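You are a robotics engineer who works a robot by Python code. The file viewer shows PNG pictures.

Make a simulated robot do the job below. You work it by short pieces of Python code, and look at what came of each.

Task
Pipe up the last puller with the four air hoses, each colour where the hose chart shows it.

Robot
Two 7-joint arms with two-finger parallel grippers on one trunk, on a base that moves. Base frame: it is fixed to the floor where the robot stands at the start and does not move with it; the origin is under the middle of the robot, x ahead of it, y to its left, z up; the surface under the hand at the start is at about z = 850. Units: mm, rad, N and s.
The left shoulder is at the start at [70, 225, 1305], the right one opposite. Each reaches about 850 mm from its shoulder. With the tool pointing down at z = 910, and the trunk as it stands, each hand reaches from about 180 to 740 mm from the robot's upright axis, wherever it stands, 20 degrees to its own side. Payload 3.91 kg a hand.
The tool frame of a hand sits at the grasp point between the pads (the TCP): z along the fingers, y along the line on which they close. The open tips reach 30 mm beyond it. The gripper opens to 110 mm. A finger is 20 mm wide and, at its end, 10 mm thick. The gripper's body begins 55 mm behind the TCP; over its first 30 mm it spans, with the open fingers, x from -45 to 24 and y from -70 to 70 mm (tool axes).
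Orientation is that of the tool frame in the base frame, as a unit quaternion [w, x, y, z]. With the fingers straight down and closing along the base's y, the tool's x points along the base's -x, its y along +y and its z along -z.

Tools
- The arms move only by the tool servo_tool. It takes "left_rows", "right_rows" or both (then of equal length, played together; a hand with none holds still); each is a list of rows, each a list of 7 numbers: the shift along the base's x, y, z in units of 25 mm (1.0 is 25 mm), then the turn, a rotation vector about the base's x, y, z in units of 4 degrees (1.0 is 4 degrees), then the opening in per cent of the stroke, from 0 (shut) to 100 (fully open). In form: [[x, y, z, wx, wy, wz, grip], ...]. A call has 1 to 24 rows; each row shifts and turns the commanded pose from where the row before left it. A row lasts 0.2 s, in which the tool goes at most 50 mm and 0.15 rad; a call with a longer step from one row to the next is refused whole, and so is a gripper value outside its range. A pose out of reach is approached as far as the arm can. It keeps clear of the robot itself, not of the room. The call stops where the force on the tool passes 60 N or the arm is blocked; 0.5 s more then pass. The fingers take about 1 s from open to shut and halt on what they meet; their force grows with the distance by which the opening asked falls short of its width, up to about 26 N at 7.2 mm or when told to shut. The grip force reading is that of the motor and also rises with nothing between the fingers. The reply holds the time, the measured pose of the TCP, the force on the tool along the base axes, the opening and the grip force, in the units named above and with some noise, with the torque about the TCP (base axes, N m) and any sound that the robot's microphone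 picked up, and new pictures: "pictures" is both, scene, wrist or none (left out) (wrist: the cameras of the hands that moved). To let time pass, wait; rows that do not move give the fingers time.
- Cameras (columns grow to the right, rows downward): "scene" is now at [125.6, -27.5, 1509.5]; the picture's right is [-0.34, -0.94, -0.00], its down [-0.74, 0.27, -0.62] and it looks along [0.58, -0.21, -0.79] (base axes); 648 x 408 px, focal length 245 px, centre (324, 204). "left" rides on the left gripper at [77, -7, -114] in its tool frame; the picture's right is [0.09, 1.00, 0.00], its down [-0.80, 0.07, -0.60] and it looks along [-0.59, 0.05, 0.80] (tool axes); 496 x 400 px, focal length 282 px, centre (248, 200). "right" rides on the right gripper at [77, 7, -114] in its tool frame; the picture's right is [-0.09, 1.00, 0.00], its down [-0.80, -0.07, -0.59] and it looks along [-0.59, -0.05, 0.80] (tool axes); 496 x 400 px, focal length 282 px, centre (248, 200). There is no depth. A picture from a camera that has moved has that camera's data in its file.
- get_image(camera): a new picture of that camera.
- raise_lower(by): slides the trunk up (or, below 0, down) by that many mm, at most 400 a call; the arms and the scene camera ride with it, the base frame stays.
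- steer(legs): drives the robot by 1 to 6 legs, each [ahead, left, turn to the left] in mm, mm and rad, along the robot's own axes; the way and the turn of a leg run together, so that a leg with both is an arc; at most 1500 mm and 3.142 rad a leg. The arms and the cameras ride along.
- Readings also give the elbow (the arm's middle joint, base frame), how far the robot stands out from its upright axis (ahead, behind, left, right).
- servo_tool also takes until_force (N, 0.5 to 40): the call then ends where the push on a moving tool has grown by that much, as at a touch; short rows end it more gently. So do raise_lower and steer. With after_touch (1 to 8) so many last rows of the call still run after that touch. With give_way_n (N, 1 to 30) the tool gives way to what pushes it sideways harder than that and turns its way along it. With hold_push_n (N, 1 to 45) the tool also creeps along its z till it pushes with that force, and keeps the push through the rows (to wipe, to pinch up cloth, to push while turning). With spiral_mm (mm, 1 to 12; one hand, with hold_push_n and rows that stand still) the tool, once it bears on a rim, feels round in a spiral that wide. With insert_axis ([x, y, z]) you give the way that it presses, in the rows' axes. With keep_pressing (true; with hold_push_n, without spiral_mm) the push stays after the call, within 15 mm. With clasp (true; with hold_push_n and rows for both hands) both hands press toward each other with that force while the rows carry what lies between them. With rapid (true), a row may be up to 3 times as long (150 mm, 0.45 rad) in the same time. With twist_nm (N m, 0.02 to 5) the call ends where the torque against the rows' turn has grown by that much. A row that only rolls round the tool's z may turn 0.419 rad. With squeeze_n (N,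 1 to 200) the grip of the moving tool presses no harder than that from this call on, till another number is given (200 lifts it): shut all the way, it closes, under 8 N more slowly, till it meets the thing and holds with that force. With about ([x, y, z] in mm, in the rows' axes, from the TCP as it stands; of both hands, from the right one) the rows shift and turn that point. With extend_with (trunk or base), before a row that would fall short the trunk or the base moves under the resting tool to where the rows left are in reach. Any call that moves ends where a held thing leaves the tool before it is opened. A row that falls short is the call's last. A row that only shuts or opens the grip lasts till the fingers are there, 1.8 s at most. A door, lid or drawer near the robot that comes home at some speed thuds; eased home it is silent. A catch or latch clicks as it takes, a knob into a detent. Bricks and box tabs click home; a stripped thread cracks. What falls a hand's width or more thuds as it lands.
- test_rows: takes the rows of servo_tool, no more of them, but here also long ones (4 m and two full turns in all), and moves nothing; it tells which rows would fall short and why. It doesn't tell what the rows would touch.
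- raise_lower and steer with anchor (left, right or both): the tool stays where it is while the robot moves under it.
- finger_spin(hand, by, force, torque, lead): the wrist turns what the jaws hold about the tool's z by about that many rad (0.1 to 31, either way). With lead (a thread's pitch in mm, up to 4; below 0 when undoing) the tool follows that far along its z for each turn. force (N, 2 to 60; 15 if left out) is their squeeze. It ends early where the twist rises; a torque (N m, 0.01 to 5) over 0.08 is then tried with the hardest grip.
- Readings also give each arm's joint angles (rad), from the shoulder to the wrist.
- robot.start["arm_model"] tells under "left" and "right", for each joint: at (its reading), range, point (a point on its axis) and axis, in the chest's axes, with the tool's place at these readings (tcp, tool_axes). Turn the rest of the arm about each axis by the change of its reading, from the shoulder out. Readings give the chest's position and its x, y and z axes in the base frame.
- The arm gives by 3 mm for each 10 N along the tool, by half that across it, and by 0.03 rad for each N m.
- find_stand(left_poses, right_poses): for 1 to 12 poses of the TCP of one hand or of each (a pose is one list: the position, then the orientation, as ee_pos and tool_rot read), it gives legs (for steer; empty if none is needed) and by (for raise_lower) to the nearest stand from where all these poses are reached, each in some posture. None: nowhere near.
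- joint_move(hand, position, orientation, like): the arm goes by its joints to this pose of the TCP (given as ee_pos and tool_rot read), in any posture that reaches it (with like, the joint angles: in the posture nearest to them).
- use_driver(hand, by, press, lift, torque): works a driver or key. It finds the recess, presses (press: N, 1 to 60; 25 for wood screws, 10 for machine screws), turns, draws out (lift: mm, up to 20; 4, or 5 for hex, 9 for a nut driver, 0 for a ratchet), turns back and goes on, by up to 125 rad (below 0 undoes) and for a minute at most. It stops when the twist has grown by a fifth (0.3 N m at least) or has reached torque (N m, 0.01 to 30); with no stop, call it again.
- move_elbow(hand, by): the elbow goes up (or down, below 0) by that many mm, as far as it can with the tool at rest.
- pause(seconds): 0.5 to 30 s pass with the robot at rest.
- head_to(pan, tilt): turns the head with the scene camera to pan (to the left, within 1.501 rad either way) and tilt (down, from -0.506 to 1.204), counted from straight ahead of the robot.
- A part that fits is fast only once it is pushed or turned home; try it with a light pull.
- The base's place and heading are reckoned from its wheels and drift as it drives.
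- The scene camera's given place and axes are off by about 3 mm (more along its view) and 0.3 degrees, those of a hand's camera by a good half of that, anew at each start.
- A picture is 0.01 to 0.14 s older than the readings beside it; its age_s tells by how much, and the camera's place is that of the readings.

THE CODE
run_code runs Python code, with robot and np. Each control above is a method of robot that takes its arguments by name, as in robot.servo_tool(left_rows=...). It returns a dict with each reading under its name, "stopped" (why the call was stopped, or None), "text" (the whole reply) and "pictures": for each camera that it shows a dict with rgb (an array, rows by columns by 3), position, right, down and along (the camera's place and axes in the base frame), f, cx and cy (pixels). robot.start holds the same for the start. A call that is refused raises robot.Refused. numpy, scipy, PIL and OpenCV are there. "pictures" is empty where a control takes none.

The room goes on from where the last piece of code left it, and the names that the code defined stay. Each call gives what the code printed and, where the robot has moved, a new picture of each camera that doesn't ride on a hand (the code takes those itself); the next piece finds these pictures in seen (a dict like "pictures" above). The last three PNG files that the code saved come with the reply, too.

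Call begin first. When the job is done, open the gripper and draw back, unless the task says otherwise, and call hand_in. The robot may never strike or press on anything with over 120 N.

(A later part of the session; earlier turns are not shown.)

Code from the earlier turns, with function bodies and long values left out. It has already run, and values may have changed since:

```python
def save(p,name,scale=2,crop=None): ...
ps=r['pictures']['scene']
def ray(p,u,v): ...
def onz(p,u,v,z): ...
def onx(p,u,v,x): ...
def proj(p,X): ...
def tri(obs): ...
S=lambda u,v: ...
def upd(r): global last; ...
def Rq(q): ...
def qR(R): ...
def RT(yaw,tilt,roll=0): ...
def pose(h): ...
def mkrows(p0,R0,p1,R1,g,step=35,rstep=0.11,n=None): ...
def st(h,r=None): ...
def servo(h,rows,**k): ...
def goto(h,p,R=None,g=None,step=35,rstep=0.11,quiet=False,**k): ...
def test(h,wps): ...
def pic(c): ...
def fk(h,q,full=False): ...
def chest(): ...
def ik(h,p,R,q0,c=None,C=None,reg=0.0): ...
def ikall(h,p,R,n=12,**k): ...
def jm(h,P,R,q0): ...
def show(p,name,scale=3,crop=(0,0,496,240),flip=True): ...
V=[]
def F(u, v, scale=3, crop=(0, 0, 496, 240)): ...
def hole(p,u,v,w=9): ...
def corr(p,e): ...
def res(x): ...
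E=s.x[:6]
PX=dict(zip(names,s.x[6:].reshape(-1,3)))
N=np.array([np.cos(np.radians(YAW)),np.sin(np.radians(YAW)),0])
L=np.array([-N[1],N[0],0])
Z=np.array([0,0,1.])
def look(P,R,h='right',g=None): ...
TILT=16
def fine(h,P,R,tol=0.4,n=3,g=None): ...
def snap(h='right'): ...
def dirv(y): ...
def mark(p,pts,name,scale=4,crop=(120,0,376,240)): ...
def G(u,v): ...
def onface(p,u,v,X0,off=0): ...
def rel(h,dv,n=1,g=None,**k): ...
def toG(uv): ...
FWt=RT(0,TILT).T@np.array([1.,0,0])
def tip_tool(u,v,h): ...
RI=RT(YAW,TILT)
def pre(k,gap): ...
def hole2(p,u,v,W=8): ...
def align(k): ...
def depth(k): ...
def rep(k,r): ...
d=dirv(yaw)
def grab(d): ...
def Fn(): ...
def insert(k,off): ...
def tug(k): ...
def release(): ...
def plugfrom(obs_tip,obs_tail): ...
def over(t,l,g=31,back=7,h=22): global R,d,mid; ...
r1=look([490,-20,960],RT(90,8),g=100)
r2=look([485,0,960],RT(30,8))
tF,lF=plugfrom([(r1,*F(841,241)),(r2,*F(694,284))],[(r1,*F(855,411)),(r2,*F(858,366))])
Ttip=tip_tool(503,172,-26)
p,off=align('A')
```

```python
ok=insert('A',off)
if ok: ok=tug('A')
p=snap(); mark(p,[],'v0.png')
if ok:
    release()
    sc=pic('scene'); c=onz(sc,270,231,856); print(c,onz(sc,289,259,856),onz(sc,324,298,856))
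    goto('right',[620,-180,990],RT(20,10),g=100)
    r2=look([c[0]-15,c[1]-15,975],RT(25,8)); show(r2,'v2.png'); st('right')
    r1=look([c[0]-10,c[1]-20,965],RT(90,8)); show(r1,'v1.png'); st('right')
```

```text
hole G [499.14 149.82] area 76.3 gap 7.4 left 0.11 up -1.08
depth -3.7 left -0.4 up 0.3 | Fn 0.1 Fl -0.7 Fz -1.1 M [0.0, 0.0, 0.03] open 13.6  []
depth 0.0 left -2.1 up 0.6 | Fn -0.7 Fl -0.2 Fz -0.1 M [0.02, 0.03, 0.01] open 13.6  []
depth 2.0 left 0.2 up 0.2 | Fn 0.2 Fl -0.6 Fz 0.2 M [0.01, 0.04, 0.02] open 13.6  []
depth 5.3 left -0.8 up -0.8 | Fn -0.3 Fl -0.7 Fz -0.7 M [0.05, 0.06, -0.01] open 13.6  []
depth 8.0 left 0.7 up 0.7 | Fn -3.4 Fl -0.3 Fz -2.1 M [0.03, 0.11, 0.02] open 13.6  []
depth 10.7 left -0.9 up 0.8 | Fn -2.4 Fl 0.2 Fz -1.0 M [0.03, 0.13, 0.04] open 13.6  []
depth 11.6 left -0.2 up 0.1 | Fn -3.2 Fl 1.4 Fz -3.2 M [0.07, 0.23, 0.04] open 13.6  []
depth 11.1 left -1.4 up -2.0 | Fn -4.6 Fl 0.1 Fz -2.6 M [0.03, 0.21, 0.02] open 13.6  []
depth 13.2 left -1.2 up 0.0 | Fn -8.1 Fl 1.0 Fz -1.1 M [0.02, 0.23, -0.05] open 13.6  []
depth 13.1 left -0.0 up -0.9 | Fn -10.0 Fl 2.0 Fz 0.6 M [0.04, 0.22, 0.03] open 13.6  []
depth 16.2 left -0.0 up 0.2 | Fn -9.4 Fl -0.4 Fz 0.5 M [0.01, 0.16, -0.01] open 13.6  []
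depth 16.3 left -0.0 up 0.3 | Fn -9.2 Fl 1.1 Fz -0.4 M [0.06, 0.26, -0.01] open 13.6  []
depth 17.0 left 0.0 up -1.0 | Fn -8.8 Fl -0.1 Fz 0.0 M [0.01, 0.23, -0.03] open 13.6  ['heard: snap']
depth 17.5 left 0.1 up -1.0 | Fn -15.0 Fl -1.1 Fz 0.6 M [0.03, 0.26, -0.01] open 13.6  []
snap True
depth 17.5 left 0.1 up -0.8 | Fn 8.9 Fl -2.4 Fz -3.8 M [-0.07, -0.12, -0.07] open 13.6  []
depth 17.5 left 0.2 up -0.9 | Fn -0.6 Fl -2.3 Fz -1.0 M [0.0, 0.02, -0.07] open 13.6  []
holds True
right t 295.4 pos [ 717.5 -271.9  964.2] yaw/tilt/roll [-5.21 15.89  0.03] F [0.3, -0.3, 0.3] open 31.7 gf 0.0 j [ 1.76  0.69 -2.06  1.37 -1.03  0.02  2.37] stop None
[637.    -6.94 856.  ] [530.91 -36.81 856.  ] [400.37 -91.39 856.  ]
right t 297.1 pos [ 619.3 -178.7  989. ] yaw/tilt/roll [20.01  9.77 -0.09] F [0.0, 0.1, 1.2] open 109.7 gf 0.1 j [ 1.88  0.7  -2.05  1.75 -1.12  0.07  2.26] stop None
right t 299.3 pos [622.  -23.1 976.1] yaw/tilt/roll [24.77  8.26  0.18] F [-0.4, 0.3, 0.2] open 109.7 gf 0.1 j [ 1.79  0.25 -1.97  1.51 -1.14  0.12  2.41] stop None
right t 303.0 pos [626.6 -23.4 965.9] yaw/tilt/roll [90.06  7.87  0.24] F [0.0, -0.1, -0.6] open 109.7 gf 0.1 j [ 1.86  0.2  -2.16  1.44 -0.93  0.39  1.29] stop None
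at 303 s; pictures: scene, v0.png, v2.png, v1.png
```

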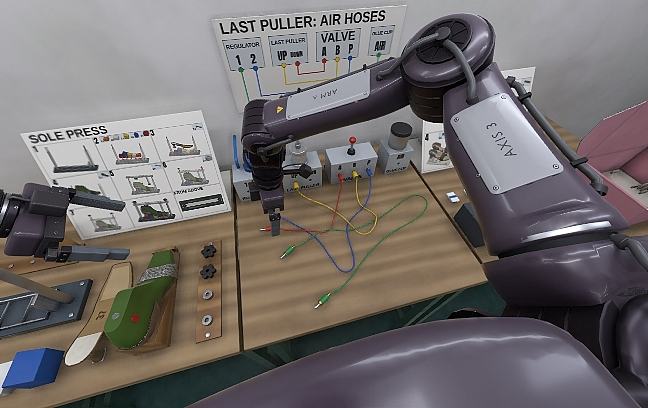

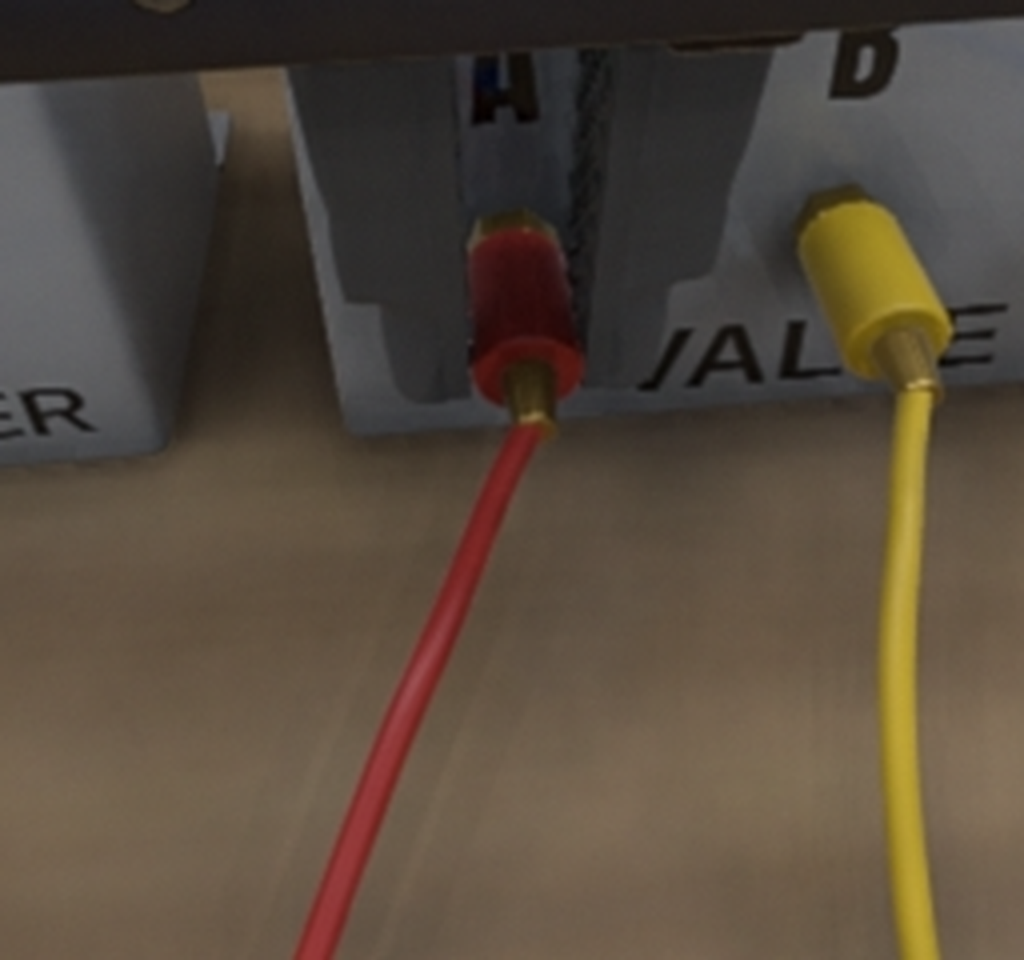

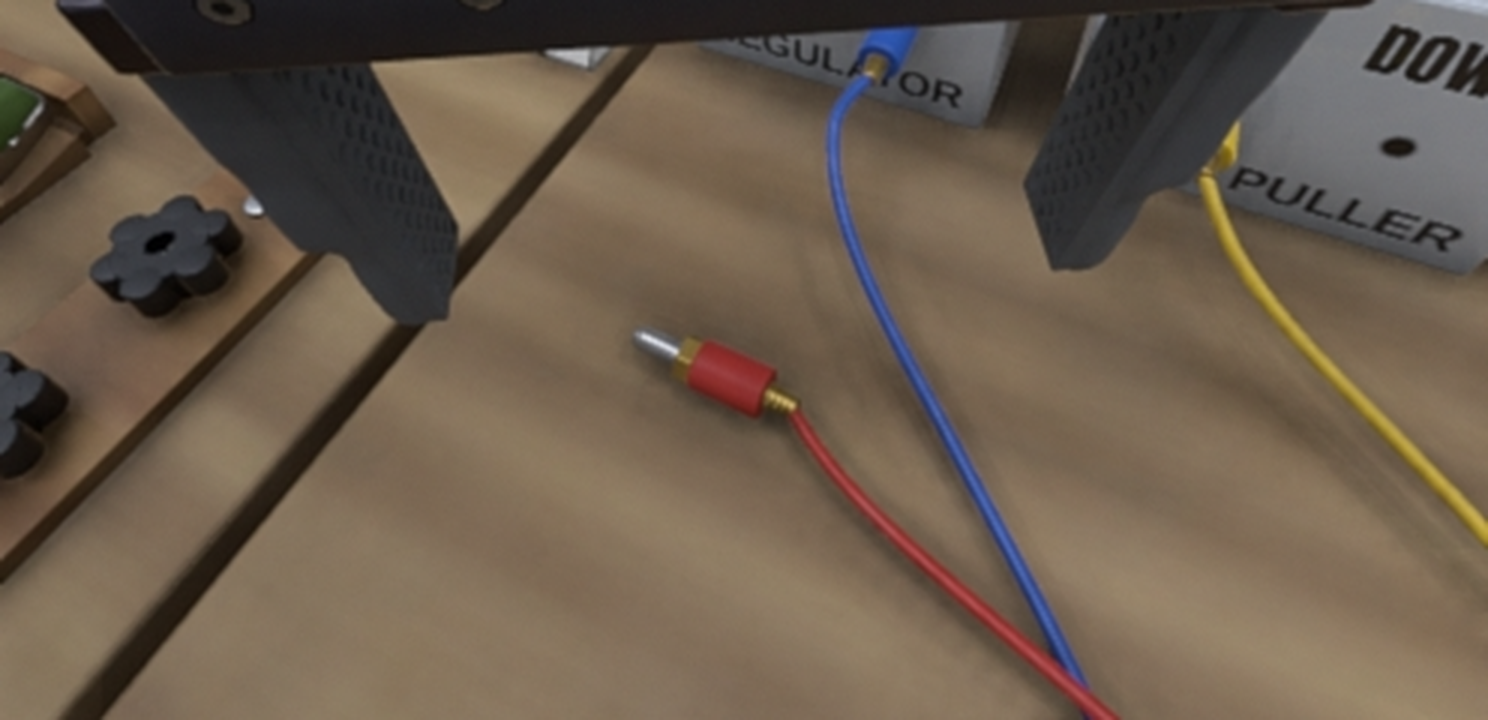

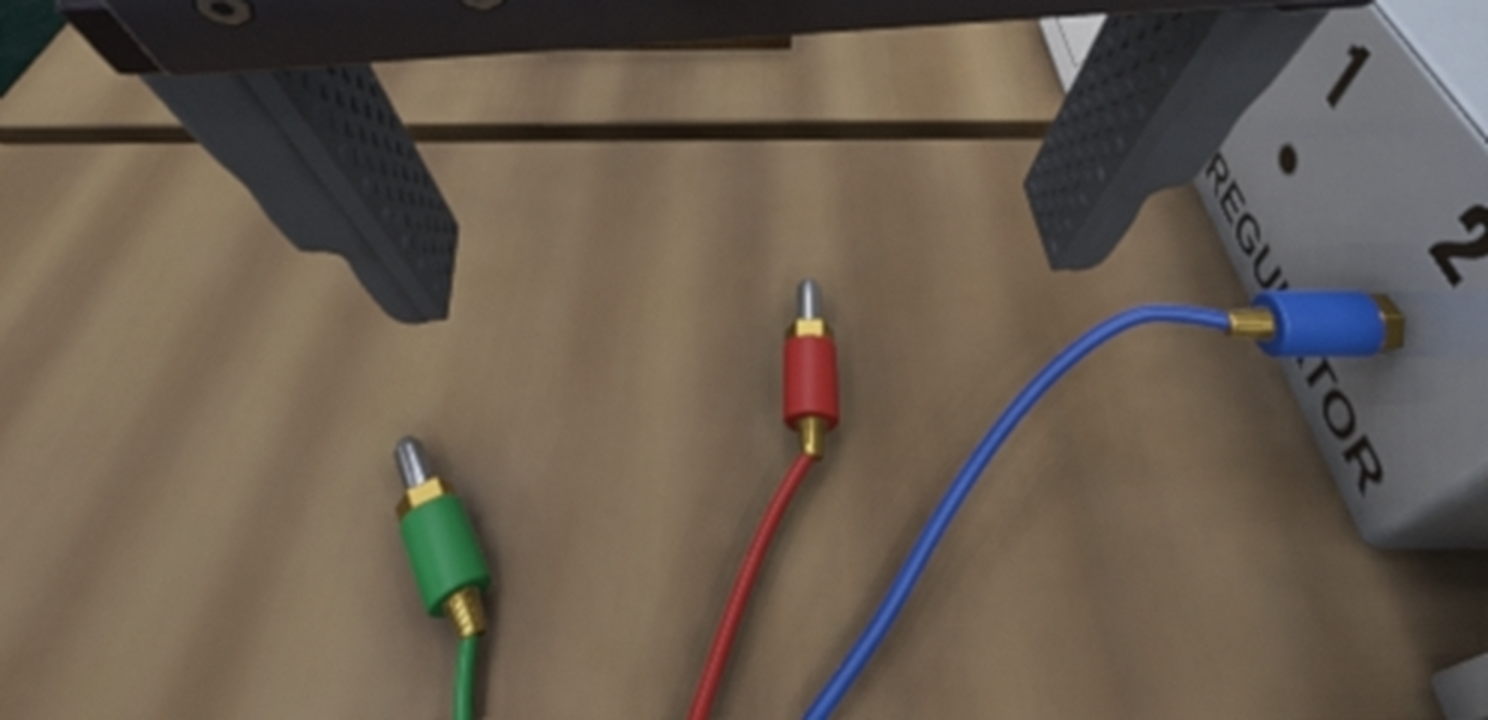

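```python
tN,lN=plugfrom([(r1,*F(808,280)),(r2,*F(633,338))],[(r1,*F(812,455)),(r2,*F(797,407))])
p=over(tN,lN,g=26,back=7.5)
```

```text
tip [647.3   24.08 854.21] [array([ 0.7, -1.2]), array([0.6, 1.3])] tail [641.09 -28.85 857.79] [array([ 0.6, -1.2]), array([0.6, 1.1])] len 53.4 yaw 83.3 pitch -3.8
right t 306.7 pos [641.9 -14.  903.3] yaw/tilt/roll [83.56 15.88 -0.17] F [0.7, 0.6, 0.0] open 28.2 gf 0.1 j [ 1.68  0.26 -2.13  1.36 -0.79  0.29  1.31] stop None
at 307 s; pictures: scene, v0.png
```

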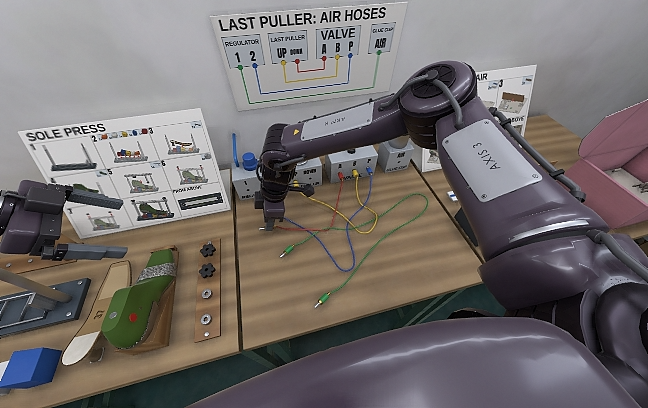

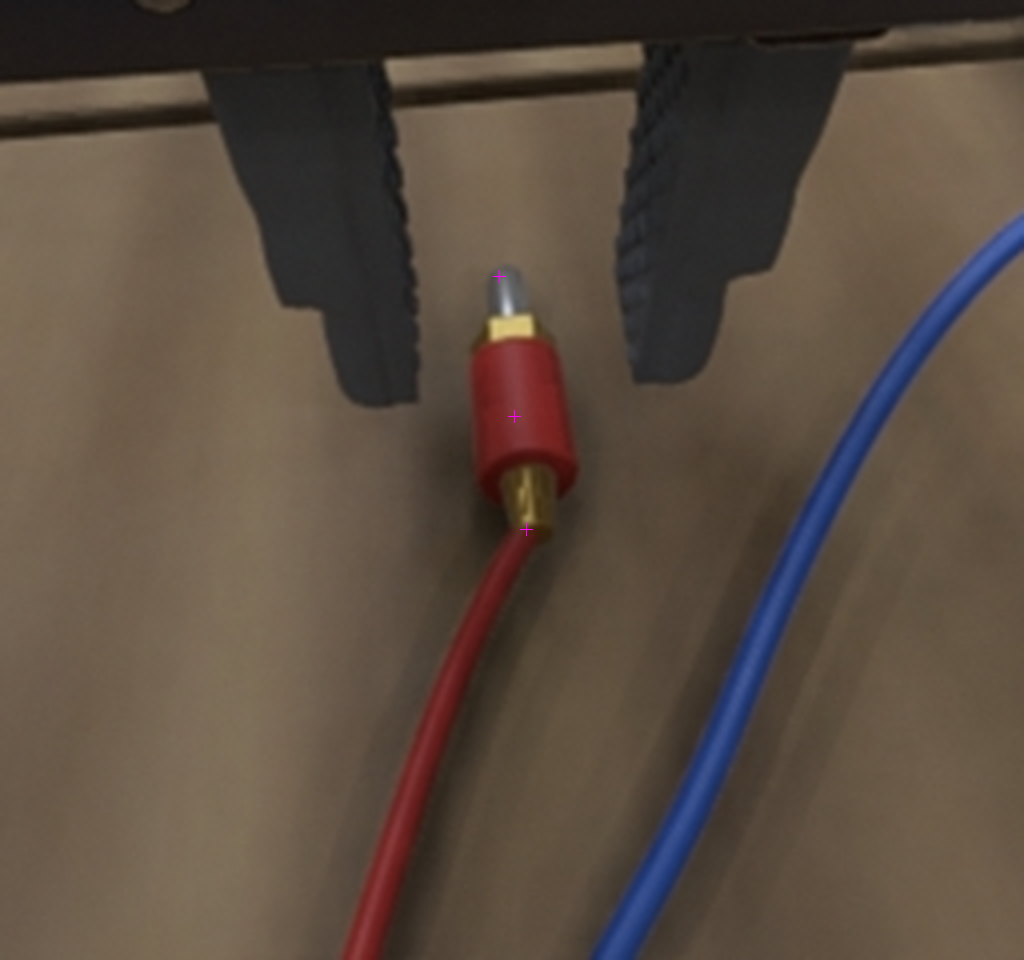

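```python
g1,g2=grab(d)
```

```text
right t 309.7 pos [645.3 -15.9 881.5] yaw/tilt/roll [83.46 15.97 -0.07] F [-1.2, 1.1, -0.8] open 28.2 gf 0.0 j [ 1.63  0.24 -2.14  1.31 -0.77  0.27  1.28] stop stopped in row 9 (right hand): the force on the tool changed by as much as was asked; the commanded pose now lies on the row's line, as far along as the tool got
right t 311.2 pos [645.  -15.4 881.7] yaw/tilt/roll [83.46 15.97 -0.07] F [0.2, -0.2, 0.0] open 13.7 gf 26.0 j [ 1.63  0.24 -2.14  1.31 -0.77  0.28  1.29] stop None
right t 313.0 pos [642.8 -22.9 926.7] yaw/tilt/roll [83.46 15.97 -0.07] F [-0.5, 0.1, -0.3] open 13.7 gf 26.3 j [ 1.72  0.3  -2.09  1.4  -0.84  0.3   1.3 ] stop None
at 313 s; pictures: scene, v1.png, v2.png
```

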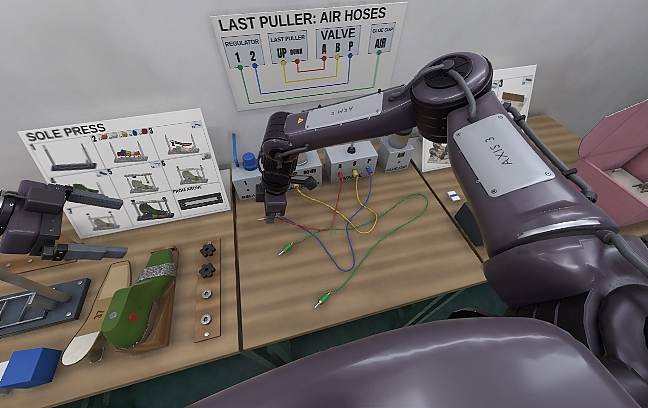

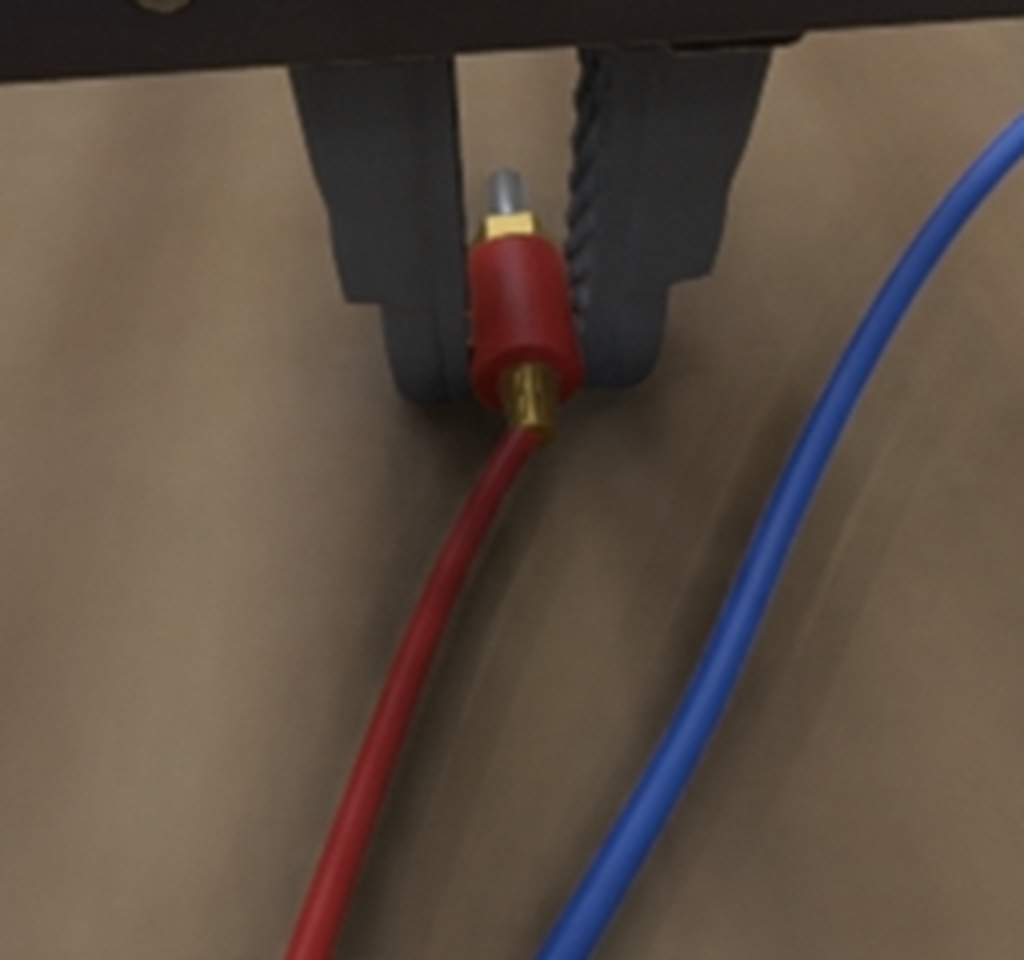

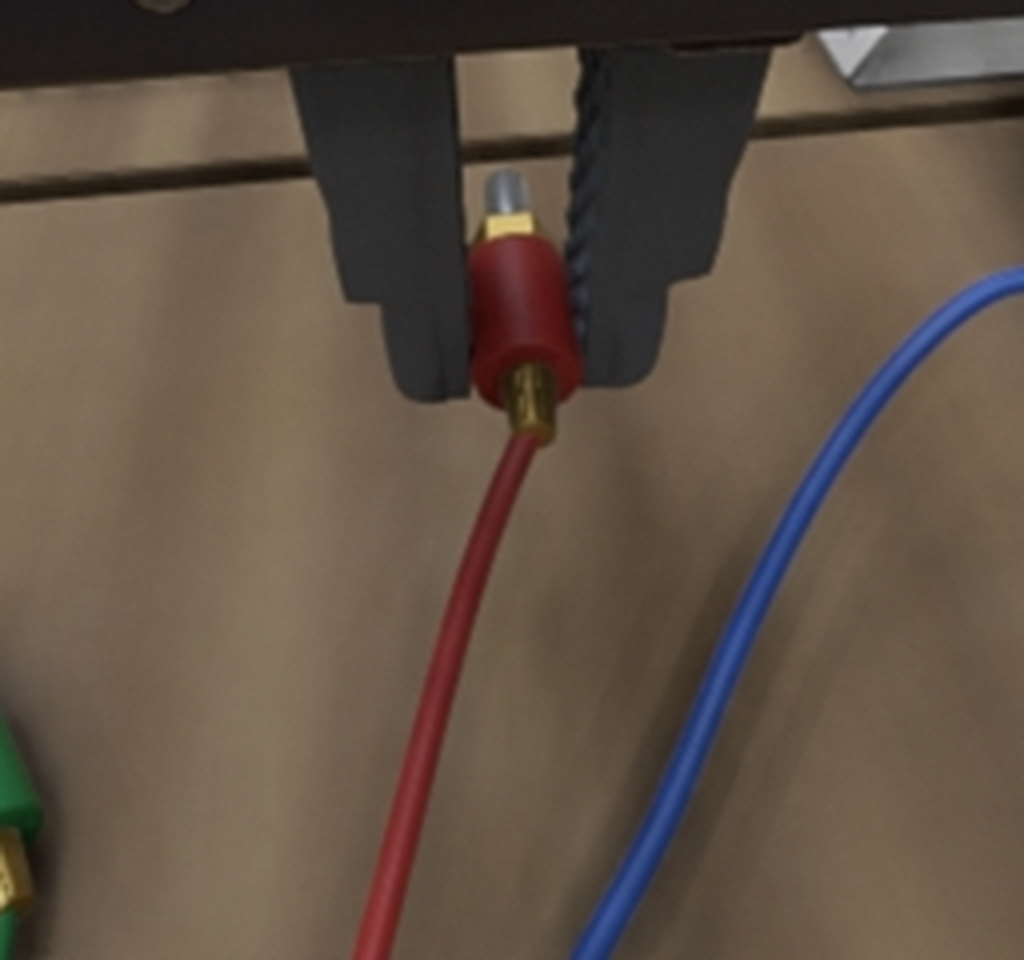

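```python
Ttip=tip_tool(504,175,-26); print(Ttip@FWt)
goto('right',[655,-110,945],RT(35,TILT),step=12,rstep=0.07,until_force=6)
goto('right',pre('DOWN',24)+18*Z,RI,step=12,rstep=0.07,until_force=6)
fine('right',pre('DOWN',14),RI,tol=1,n=2); st('right')
p,off=align('DOWN'); mark(p,[PX['DOWN']],'v0.png')
```

```text
38.8018223534559
right t 317.4 pos [ 654.  -107.1  947.9] yaw/tilt/roll [34.73 16.03  0.41] F [0.5, 0.3, -0.1] open 13.7 gf 25.9 j [ 1.71  0.55 -1.98  1.59 -0.97 -0.01  2.01] stop None
right t 320.9 pos [ 693.9 -170.5  936. ] yaw/tilt/roll [-4.78 16.02 -0.6 ] F [0.3, 0.0, -0.2] open 13.7 gf 25.9 j [ 1.66  0.53 -1.95  1.43 -1.11 -0.12  2.56] stop None
right t 323.4 pos [ 705.1 -167.3  919.4] yaw/tilt/roll [-5.1  16.11  0.03] F [0.7, 0.6, 0.8] open 13.7 gf 26.1 j [ 1.61  0.5  -1.96  1.35 -1.05 -0.12  2.53] stop None
hole G [502.8  122.01] area 76.9 gap 13.8 left -0.89 up 0.57
at 323 s; pictures: scene, v0.png
```

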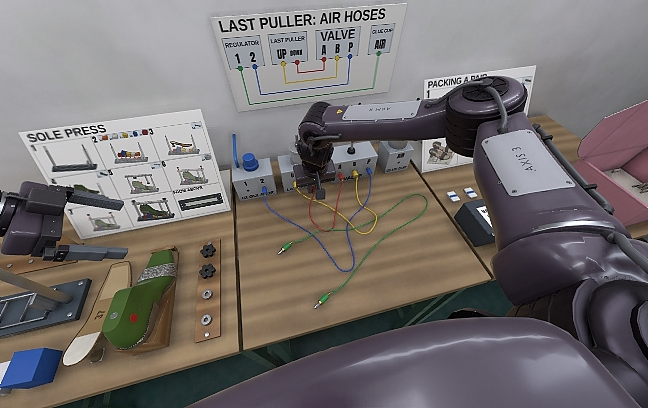

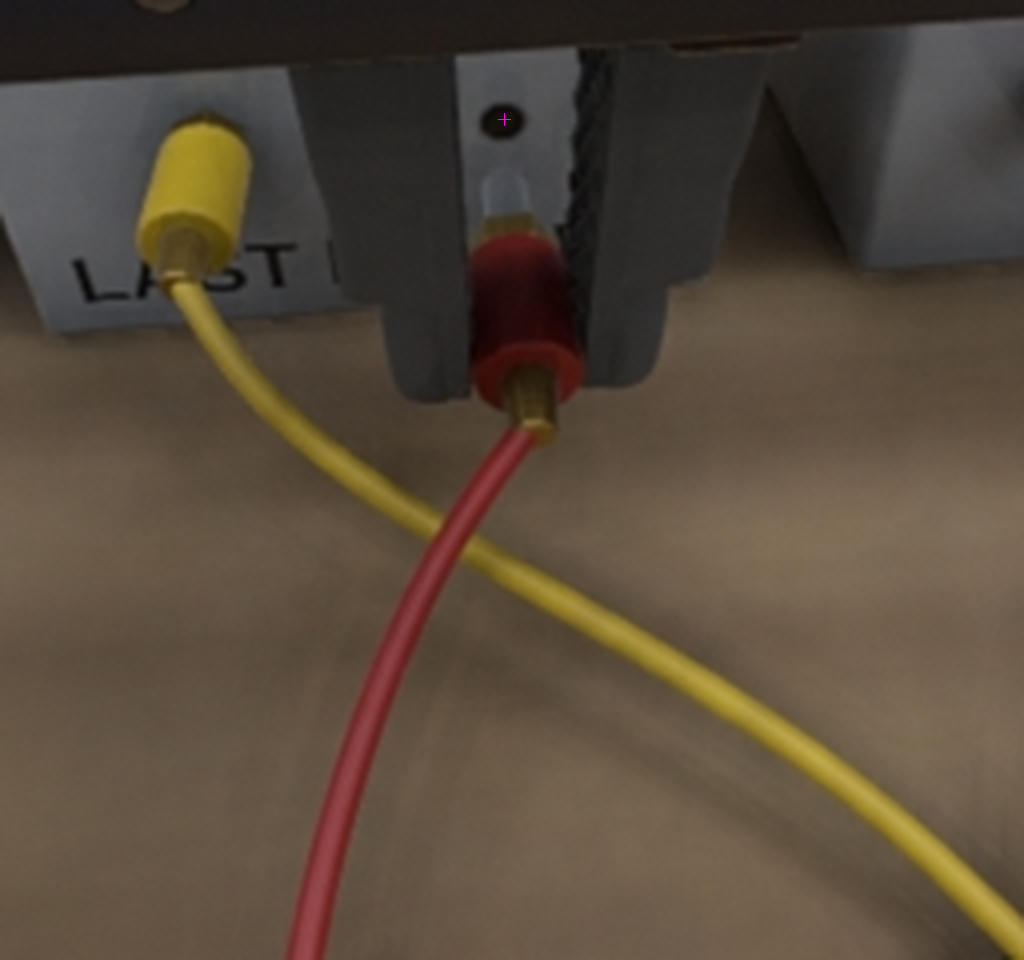

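```python
ok=insert('DOWN',off)
if ok: ok=tug('DOWN')
if ok:
    release()
    goto('right',[620,-200,1010],RT(10,10),g=100)
    o1=look([520,-220,1040],RT(0,5)); show(o1,'v0.png'); st('right')
    sc=pic('scene'); c=onz(ps,0,0,0)*0+np.array([565,-40,856]); 
    r2=look([c[0]-10,c[1]-10,965],RT(45,8)); show(r2,'v2.png'); st('right')
    r1=look([c[0],c[1]-15,965],RT(105,8)); show(r1,'v1.png'); st('right')
```

```text
hole G [506.99 147.2 ] area 81.1 gap 6.6 left -1.04 up 0.56
depth -2.5 left -0.0 up 1.1 | Fn 0.1 Fl -0.1 Fz -0.6 M [-0.01, 0.02, 0.03] open 13.7  []
depth -0.6 left 0.2 up -0.8 | Fn -1.0 Fl -0.2 Fz -0.1 M [-0.02, 0.02, -0.01] open 13.7  []
depth 2.5 left -0.1 up -2.4 | Fn -0.1 Fl -0.1 Fz -0.6 M [0.0, -0.02, -0.01] open 13.7  []
depth 7.0 left -0.4 up -0.1 | Fn -1.5 Fl -1.0 Fz -1.4 M [-0.03, 0.06, -0.03] open 13.7  []
depth 6.9 left -1.2 up -0.8 | Fn -4.7 Fl 0.9 Fz -4.0 M [0.04, 0.2, 0.01] open 13.7  []
depth 10.1 left 0.7 up -1.3 | Fn -2.7 Fl -0.0 Fz -2.0 M [0.0, 0.15, 0.04] open 13.7  []
depth 10.7 left -0.3 up -1.0 | Fn -5.1 Fl -0.2 Fz -0.9 M [0.0, 0.17, -0.02] open 13.7  []
depth 11.8 left -1.0 up -1.2 | Fn -5.3 Fl -0.5 Fz -2.7 M [-0.04, 0.24, -0.02] open 13.7  []
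depth 12.3 left -0.5 up -0.4 | Fn -8.7 Fl -1.3 Fz -0.1 M [-0.05, 0.24, -0.06] open 13.7  []
depth 14.1 left -0.8 up -0.3 | Fn -10.6 Fl -1.4 Fz 2.8 M [-0.02, 0.13, -0.06] open 13.7  []
depth 14.3 left -0.7 up -0.3 | Fn -10.9 Fl -2.0 Fz -0.3 M [0.0, 0.26, -0.05] open 13.7  []
depth 17.7 left -0.6 up -0.4 | Fn -9.3 Fl -0.5 Fz 0.8 M [0.01, 0.2, -0.03] open 13.7  ['heard: snap']
depth 18.7 left -0.1 up -2.1 | Fn -10.3 Fl -2.2 Fz -1.0 M [0.02, 0.19, 0.0] open 13.7  []
snap True
depth 18.7 left -0.1 up -2.0 | Fn 5.4 Fl -2.9 Fz -3.0 M [-0.07, 0.07, -0.07] open 13.7  []
depth 18.6 left 0.0 up -2.1 | Fn -2.4 Fl -2.8 Fz -3.2 M [-0.07, 0.15, -0.06] open 13.7  []
holds True
right t 342.2 pos [ 726.5 -169.1  965.1] yaw/tilt/roll [-5.34 16.45  0.08] F [-0.1, 0.5, 0.0] open 31.7 gf 0.0 j [ 1.67  0.48 -1.89  1.28 -1.15 -0.07  2.48] stop None
right t 343.7 pos [ 620.8 -200.3 1009.3] yaw/tilt/roll [ 9.91  9.43 -0.13] F [-0.3, 0.2, -0.2] open 109.6 gf 0.0 j [ 1.8   0.78 -1.87  1.74 -1.29  0.02  2.35] stop None
right t 346.3 pos [ 518.8 -220.1 1038.5] yaw/tilt/roll [ 0.57  5.04 -0.03] F [-0.2, -0.3, 0.1] open 109.6 gf 0.0 j [ 2.08  0.94 -2.05  2.13 -1.33  0.13  2.7 ] stop None
right t 349.7 pos [557.3 -48.6 967.1] yaw/tilt/roll [44.62  8.09  0.4 ] F [0.9, 0.1, 0.1] open 109.6 gf 0.0 j [ 1.84  0.41 -2.03  1.82 -1.05  0.07  2.19] stop None
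right t 352.9 pos [564.6 -54.2 963.4] yaw/tilt/roll [104.92   8.08  -0.16] F [-0.3, 0.5, 0.9] open 109.6 gf 0.0 j [ 1.95  0.35 -2.2   1.74 -0.89  0.33  1.13] stop None
at 353 s; pictures: scene, v0.png, v2.png, v1.png
```

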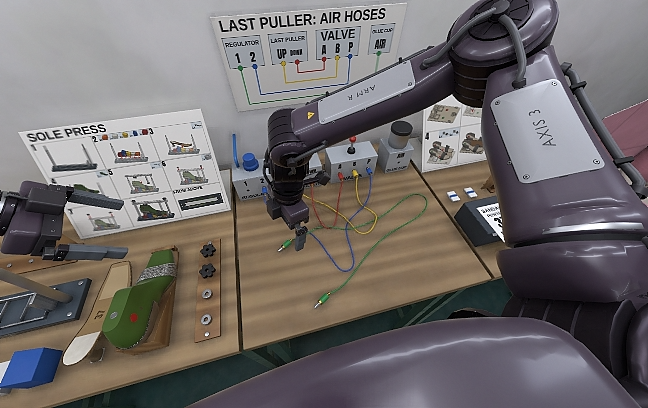

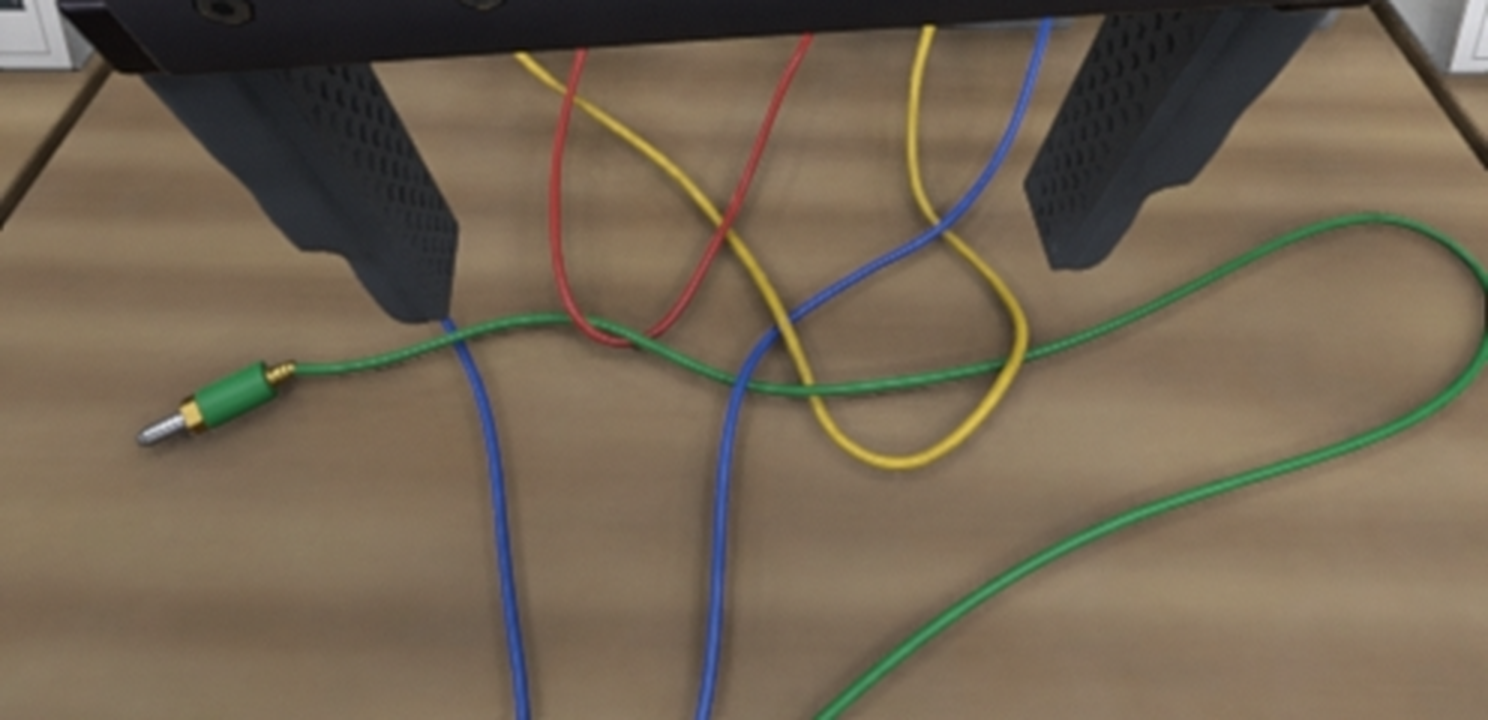

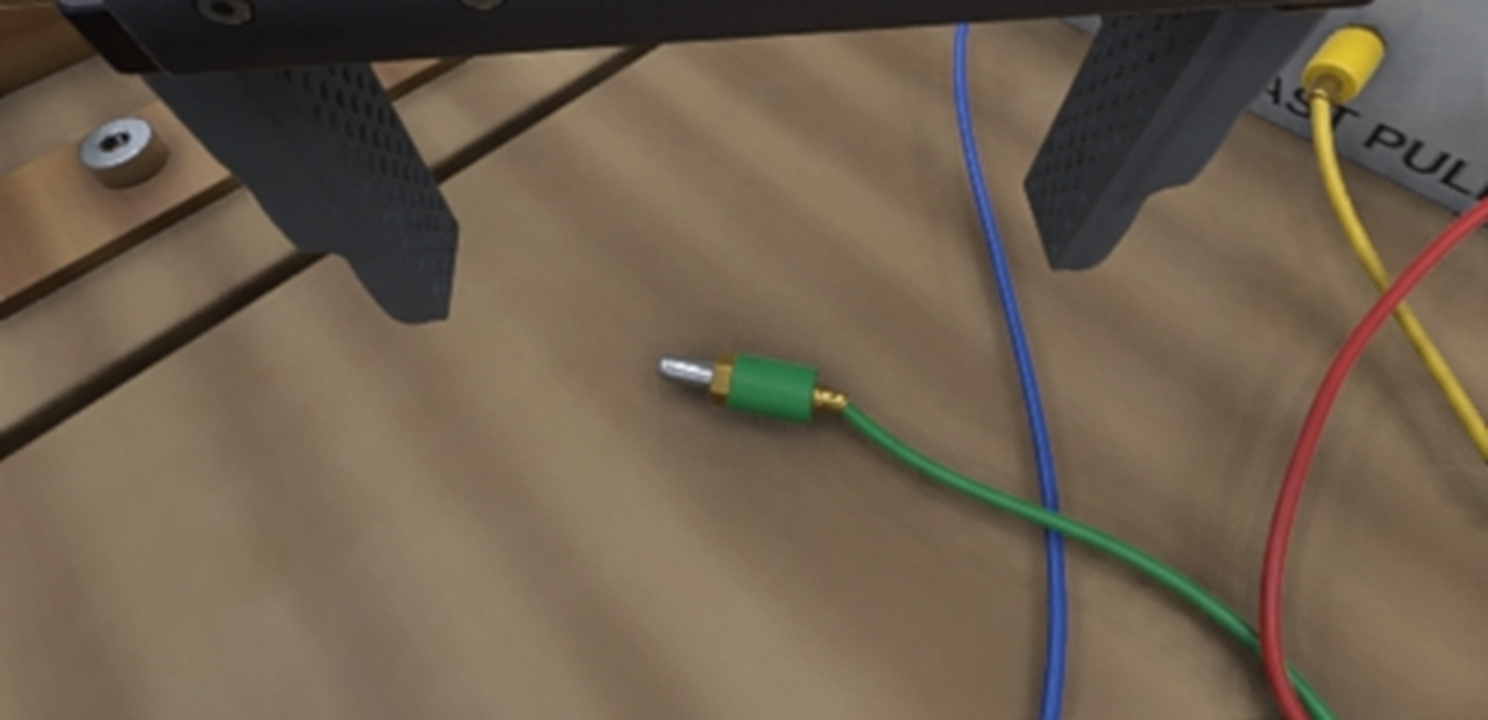

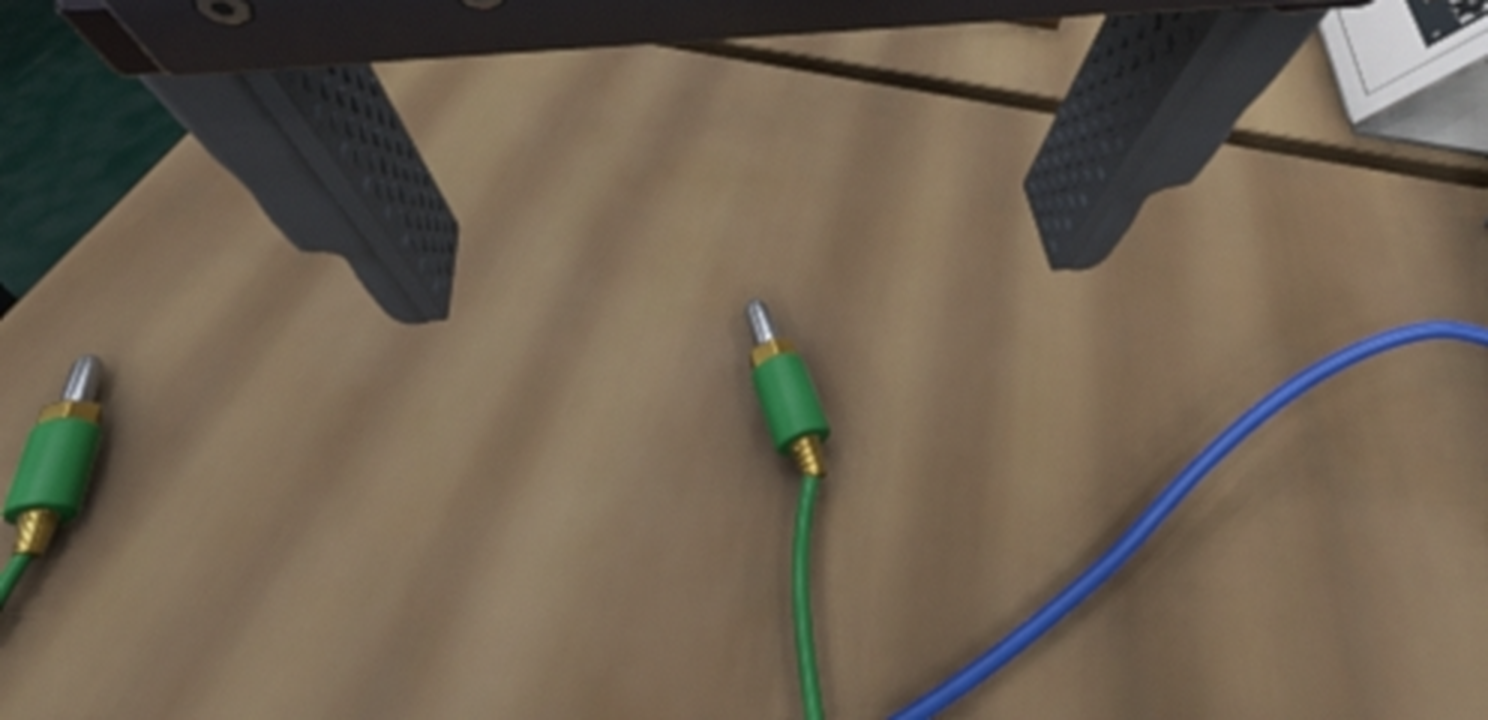

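```python
tN,lN=plugfrom([(r1,*F(754,300)),(r2,*F(660,366))],[(r1,*F(813,473)),(r2,*F(846,403))])
gb_t=onz(r1,*F(92,357),856); gb_l=onz(r1,*F(28,552),856); print(gb_t,gb_l)
p=over(tN,lN,g=29,back=7.5)
```

```text
tip [558.59 -12.35 854.46] [array([ 0.7, -1.3]), array([0.6, 1.4])] tail [581.2  -59.01 856.18] [array([ 0.6, -1.2]), array([0.6, 1.1])] len 51.9 yaw 115.9 pitch -1.9
[383.28 -60.12 856.  ] [ 403.63 -107.13  856.  ]
right t 356.6 pos [574.9 -47.8 905.1] yaw/tilt/roll [116.13  15.79  -0.33] F [-0.1, -0.4, 0.4] open 31.8 gf 0.0 j [ 1.76  0.36 -2.21  1.58 -0.78  0.36  0.81] stop None
at 357 s; pictures: scene, v0.png
```

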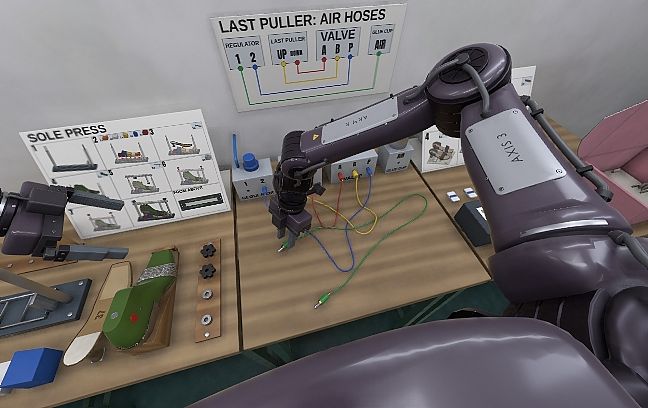

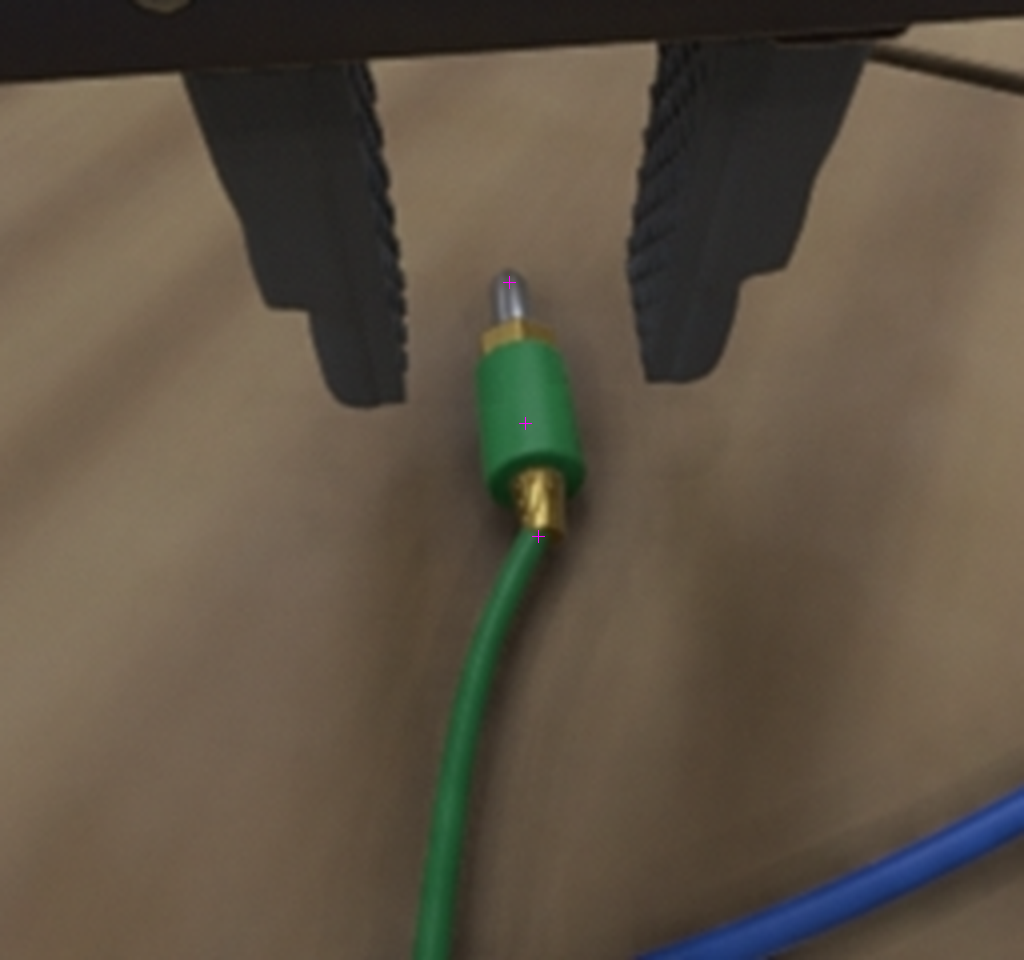

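```python
g1,g2=grab(d)
print(test('right',[([600,30,930],RT(60,TILT)),([670,35,925],RI),([755,26,920],RI),([745,26,965],RI)]))
```

```text
right t 359.8 pos [574.7 -46.8 881.9] yaw/tilt/roll [116.01  15.82  -0.15] F [-0.3, 0.4, -1.0] open 31.8 gf 0.1 j [ 1.71  0.34 -2.22  1.53 -0.76  0.34  0.8 ] stop stopped in row 9 (right hand): the force on the tool changed by as much as was asked; the commanded pose now lies on the row's line, as far along as the tool got
right t 361.1 pos [574.8 -47.3 881.9] yaw/tilt/roll [116.    15.91  -0.09] F [0.5, 0.2, 1.6] open 13.9 gf 25.9 j [ 1.71  0.34 -2.23  1.53 -0.76  0.35  0.79] stop None
right t 362.8 pos [576.6 -53.4 926.6] yaw/tilt/roll [116.    15.91  -0.09] F [-0.2, 0.7, 0.3] open 13.9 gf 25.6 j [ 1.8   0.39 -2.18  1.6  -0.83  0.39  0.81] stop None
every row is in reach
at 363 s; pictures: scene, v1.png, v2.png
```

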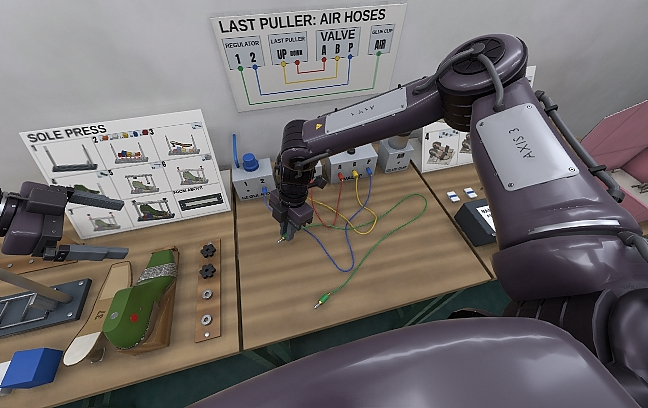

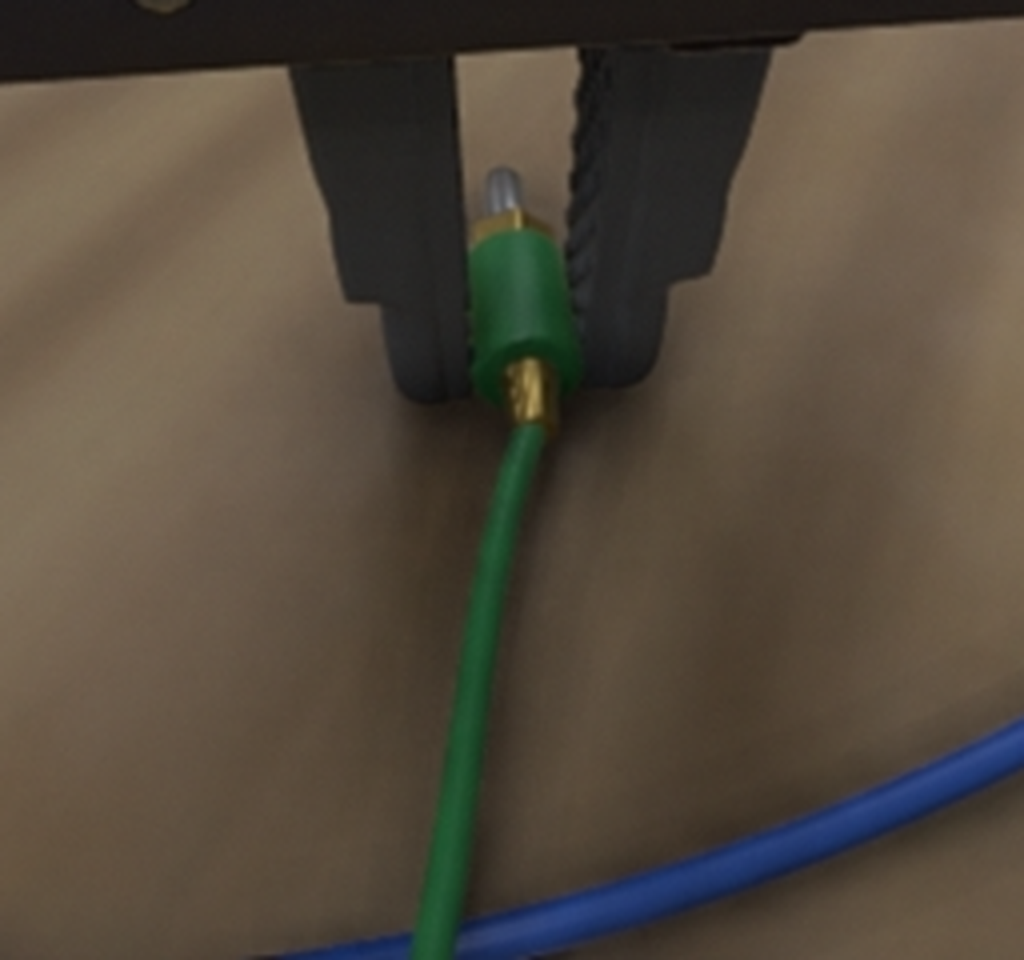

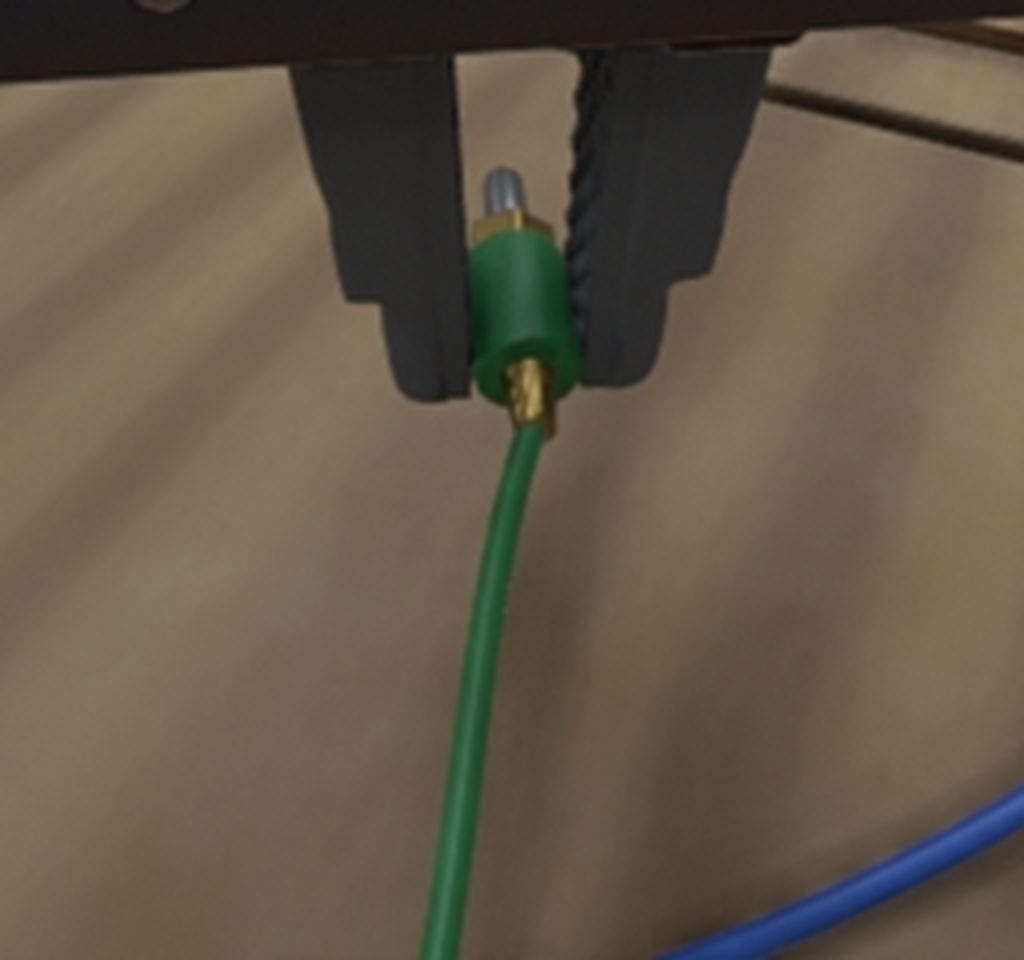

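```python
pv=corr(V[2],E); cnr=onz(pv,*F(60,548),850); print('sign foot',cnr,'left of port 1 by',(cnr-PX['1'])@L,'behind face',(cnr-PX['1'])@N)
Ttip=tip_tool(502,172,-26); print(Ttip@FWt)
goto('right',[615,45,930],RT(70,TILT),step=12,rstep=0.07,until_force=5)
goto('right',[665,40,928],RI,step=12,rstep=0.07,until_force=5)
p=snap(); show(p,'v1.png')
```

```text
sign foot [750.09  91.14 850.  ] left of port 1 by 64.9465042792437 behind face -31.18517131923854
39.61769539923205
right t 367.9 pos [614.1  43.3 929. ] yaw/tilt/roll [70.1  15.75  0.04] F [-0.2, -0.5, -0.2] open 13.9 gf 25.8 j [ 1.63  0.2  -1.95  1.42 -0.93  0.1   1.61] stop None
right t 372.3 pos [665.4  41.2 927.5] yaw/tilt/roll [-5.1  16.23  0.03] F [-0.1, 0.5, 0.1] open 13.9 gf 26.3 j [ 1.53 -0.01 -1.81  1.11 -1.24 -0.2   2.79] stop None
at 372 s; pictures: scene, v1.png
```

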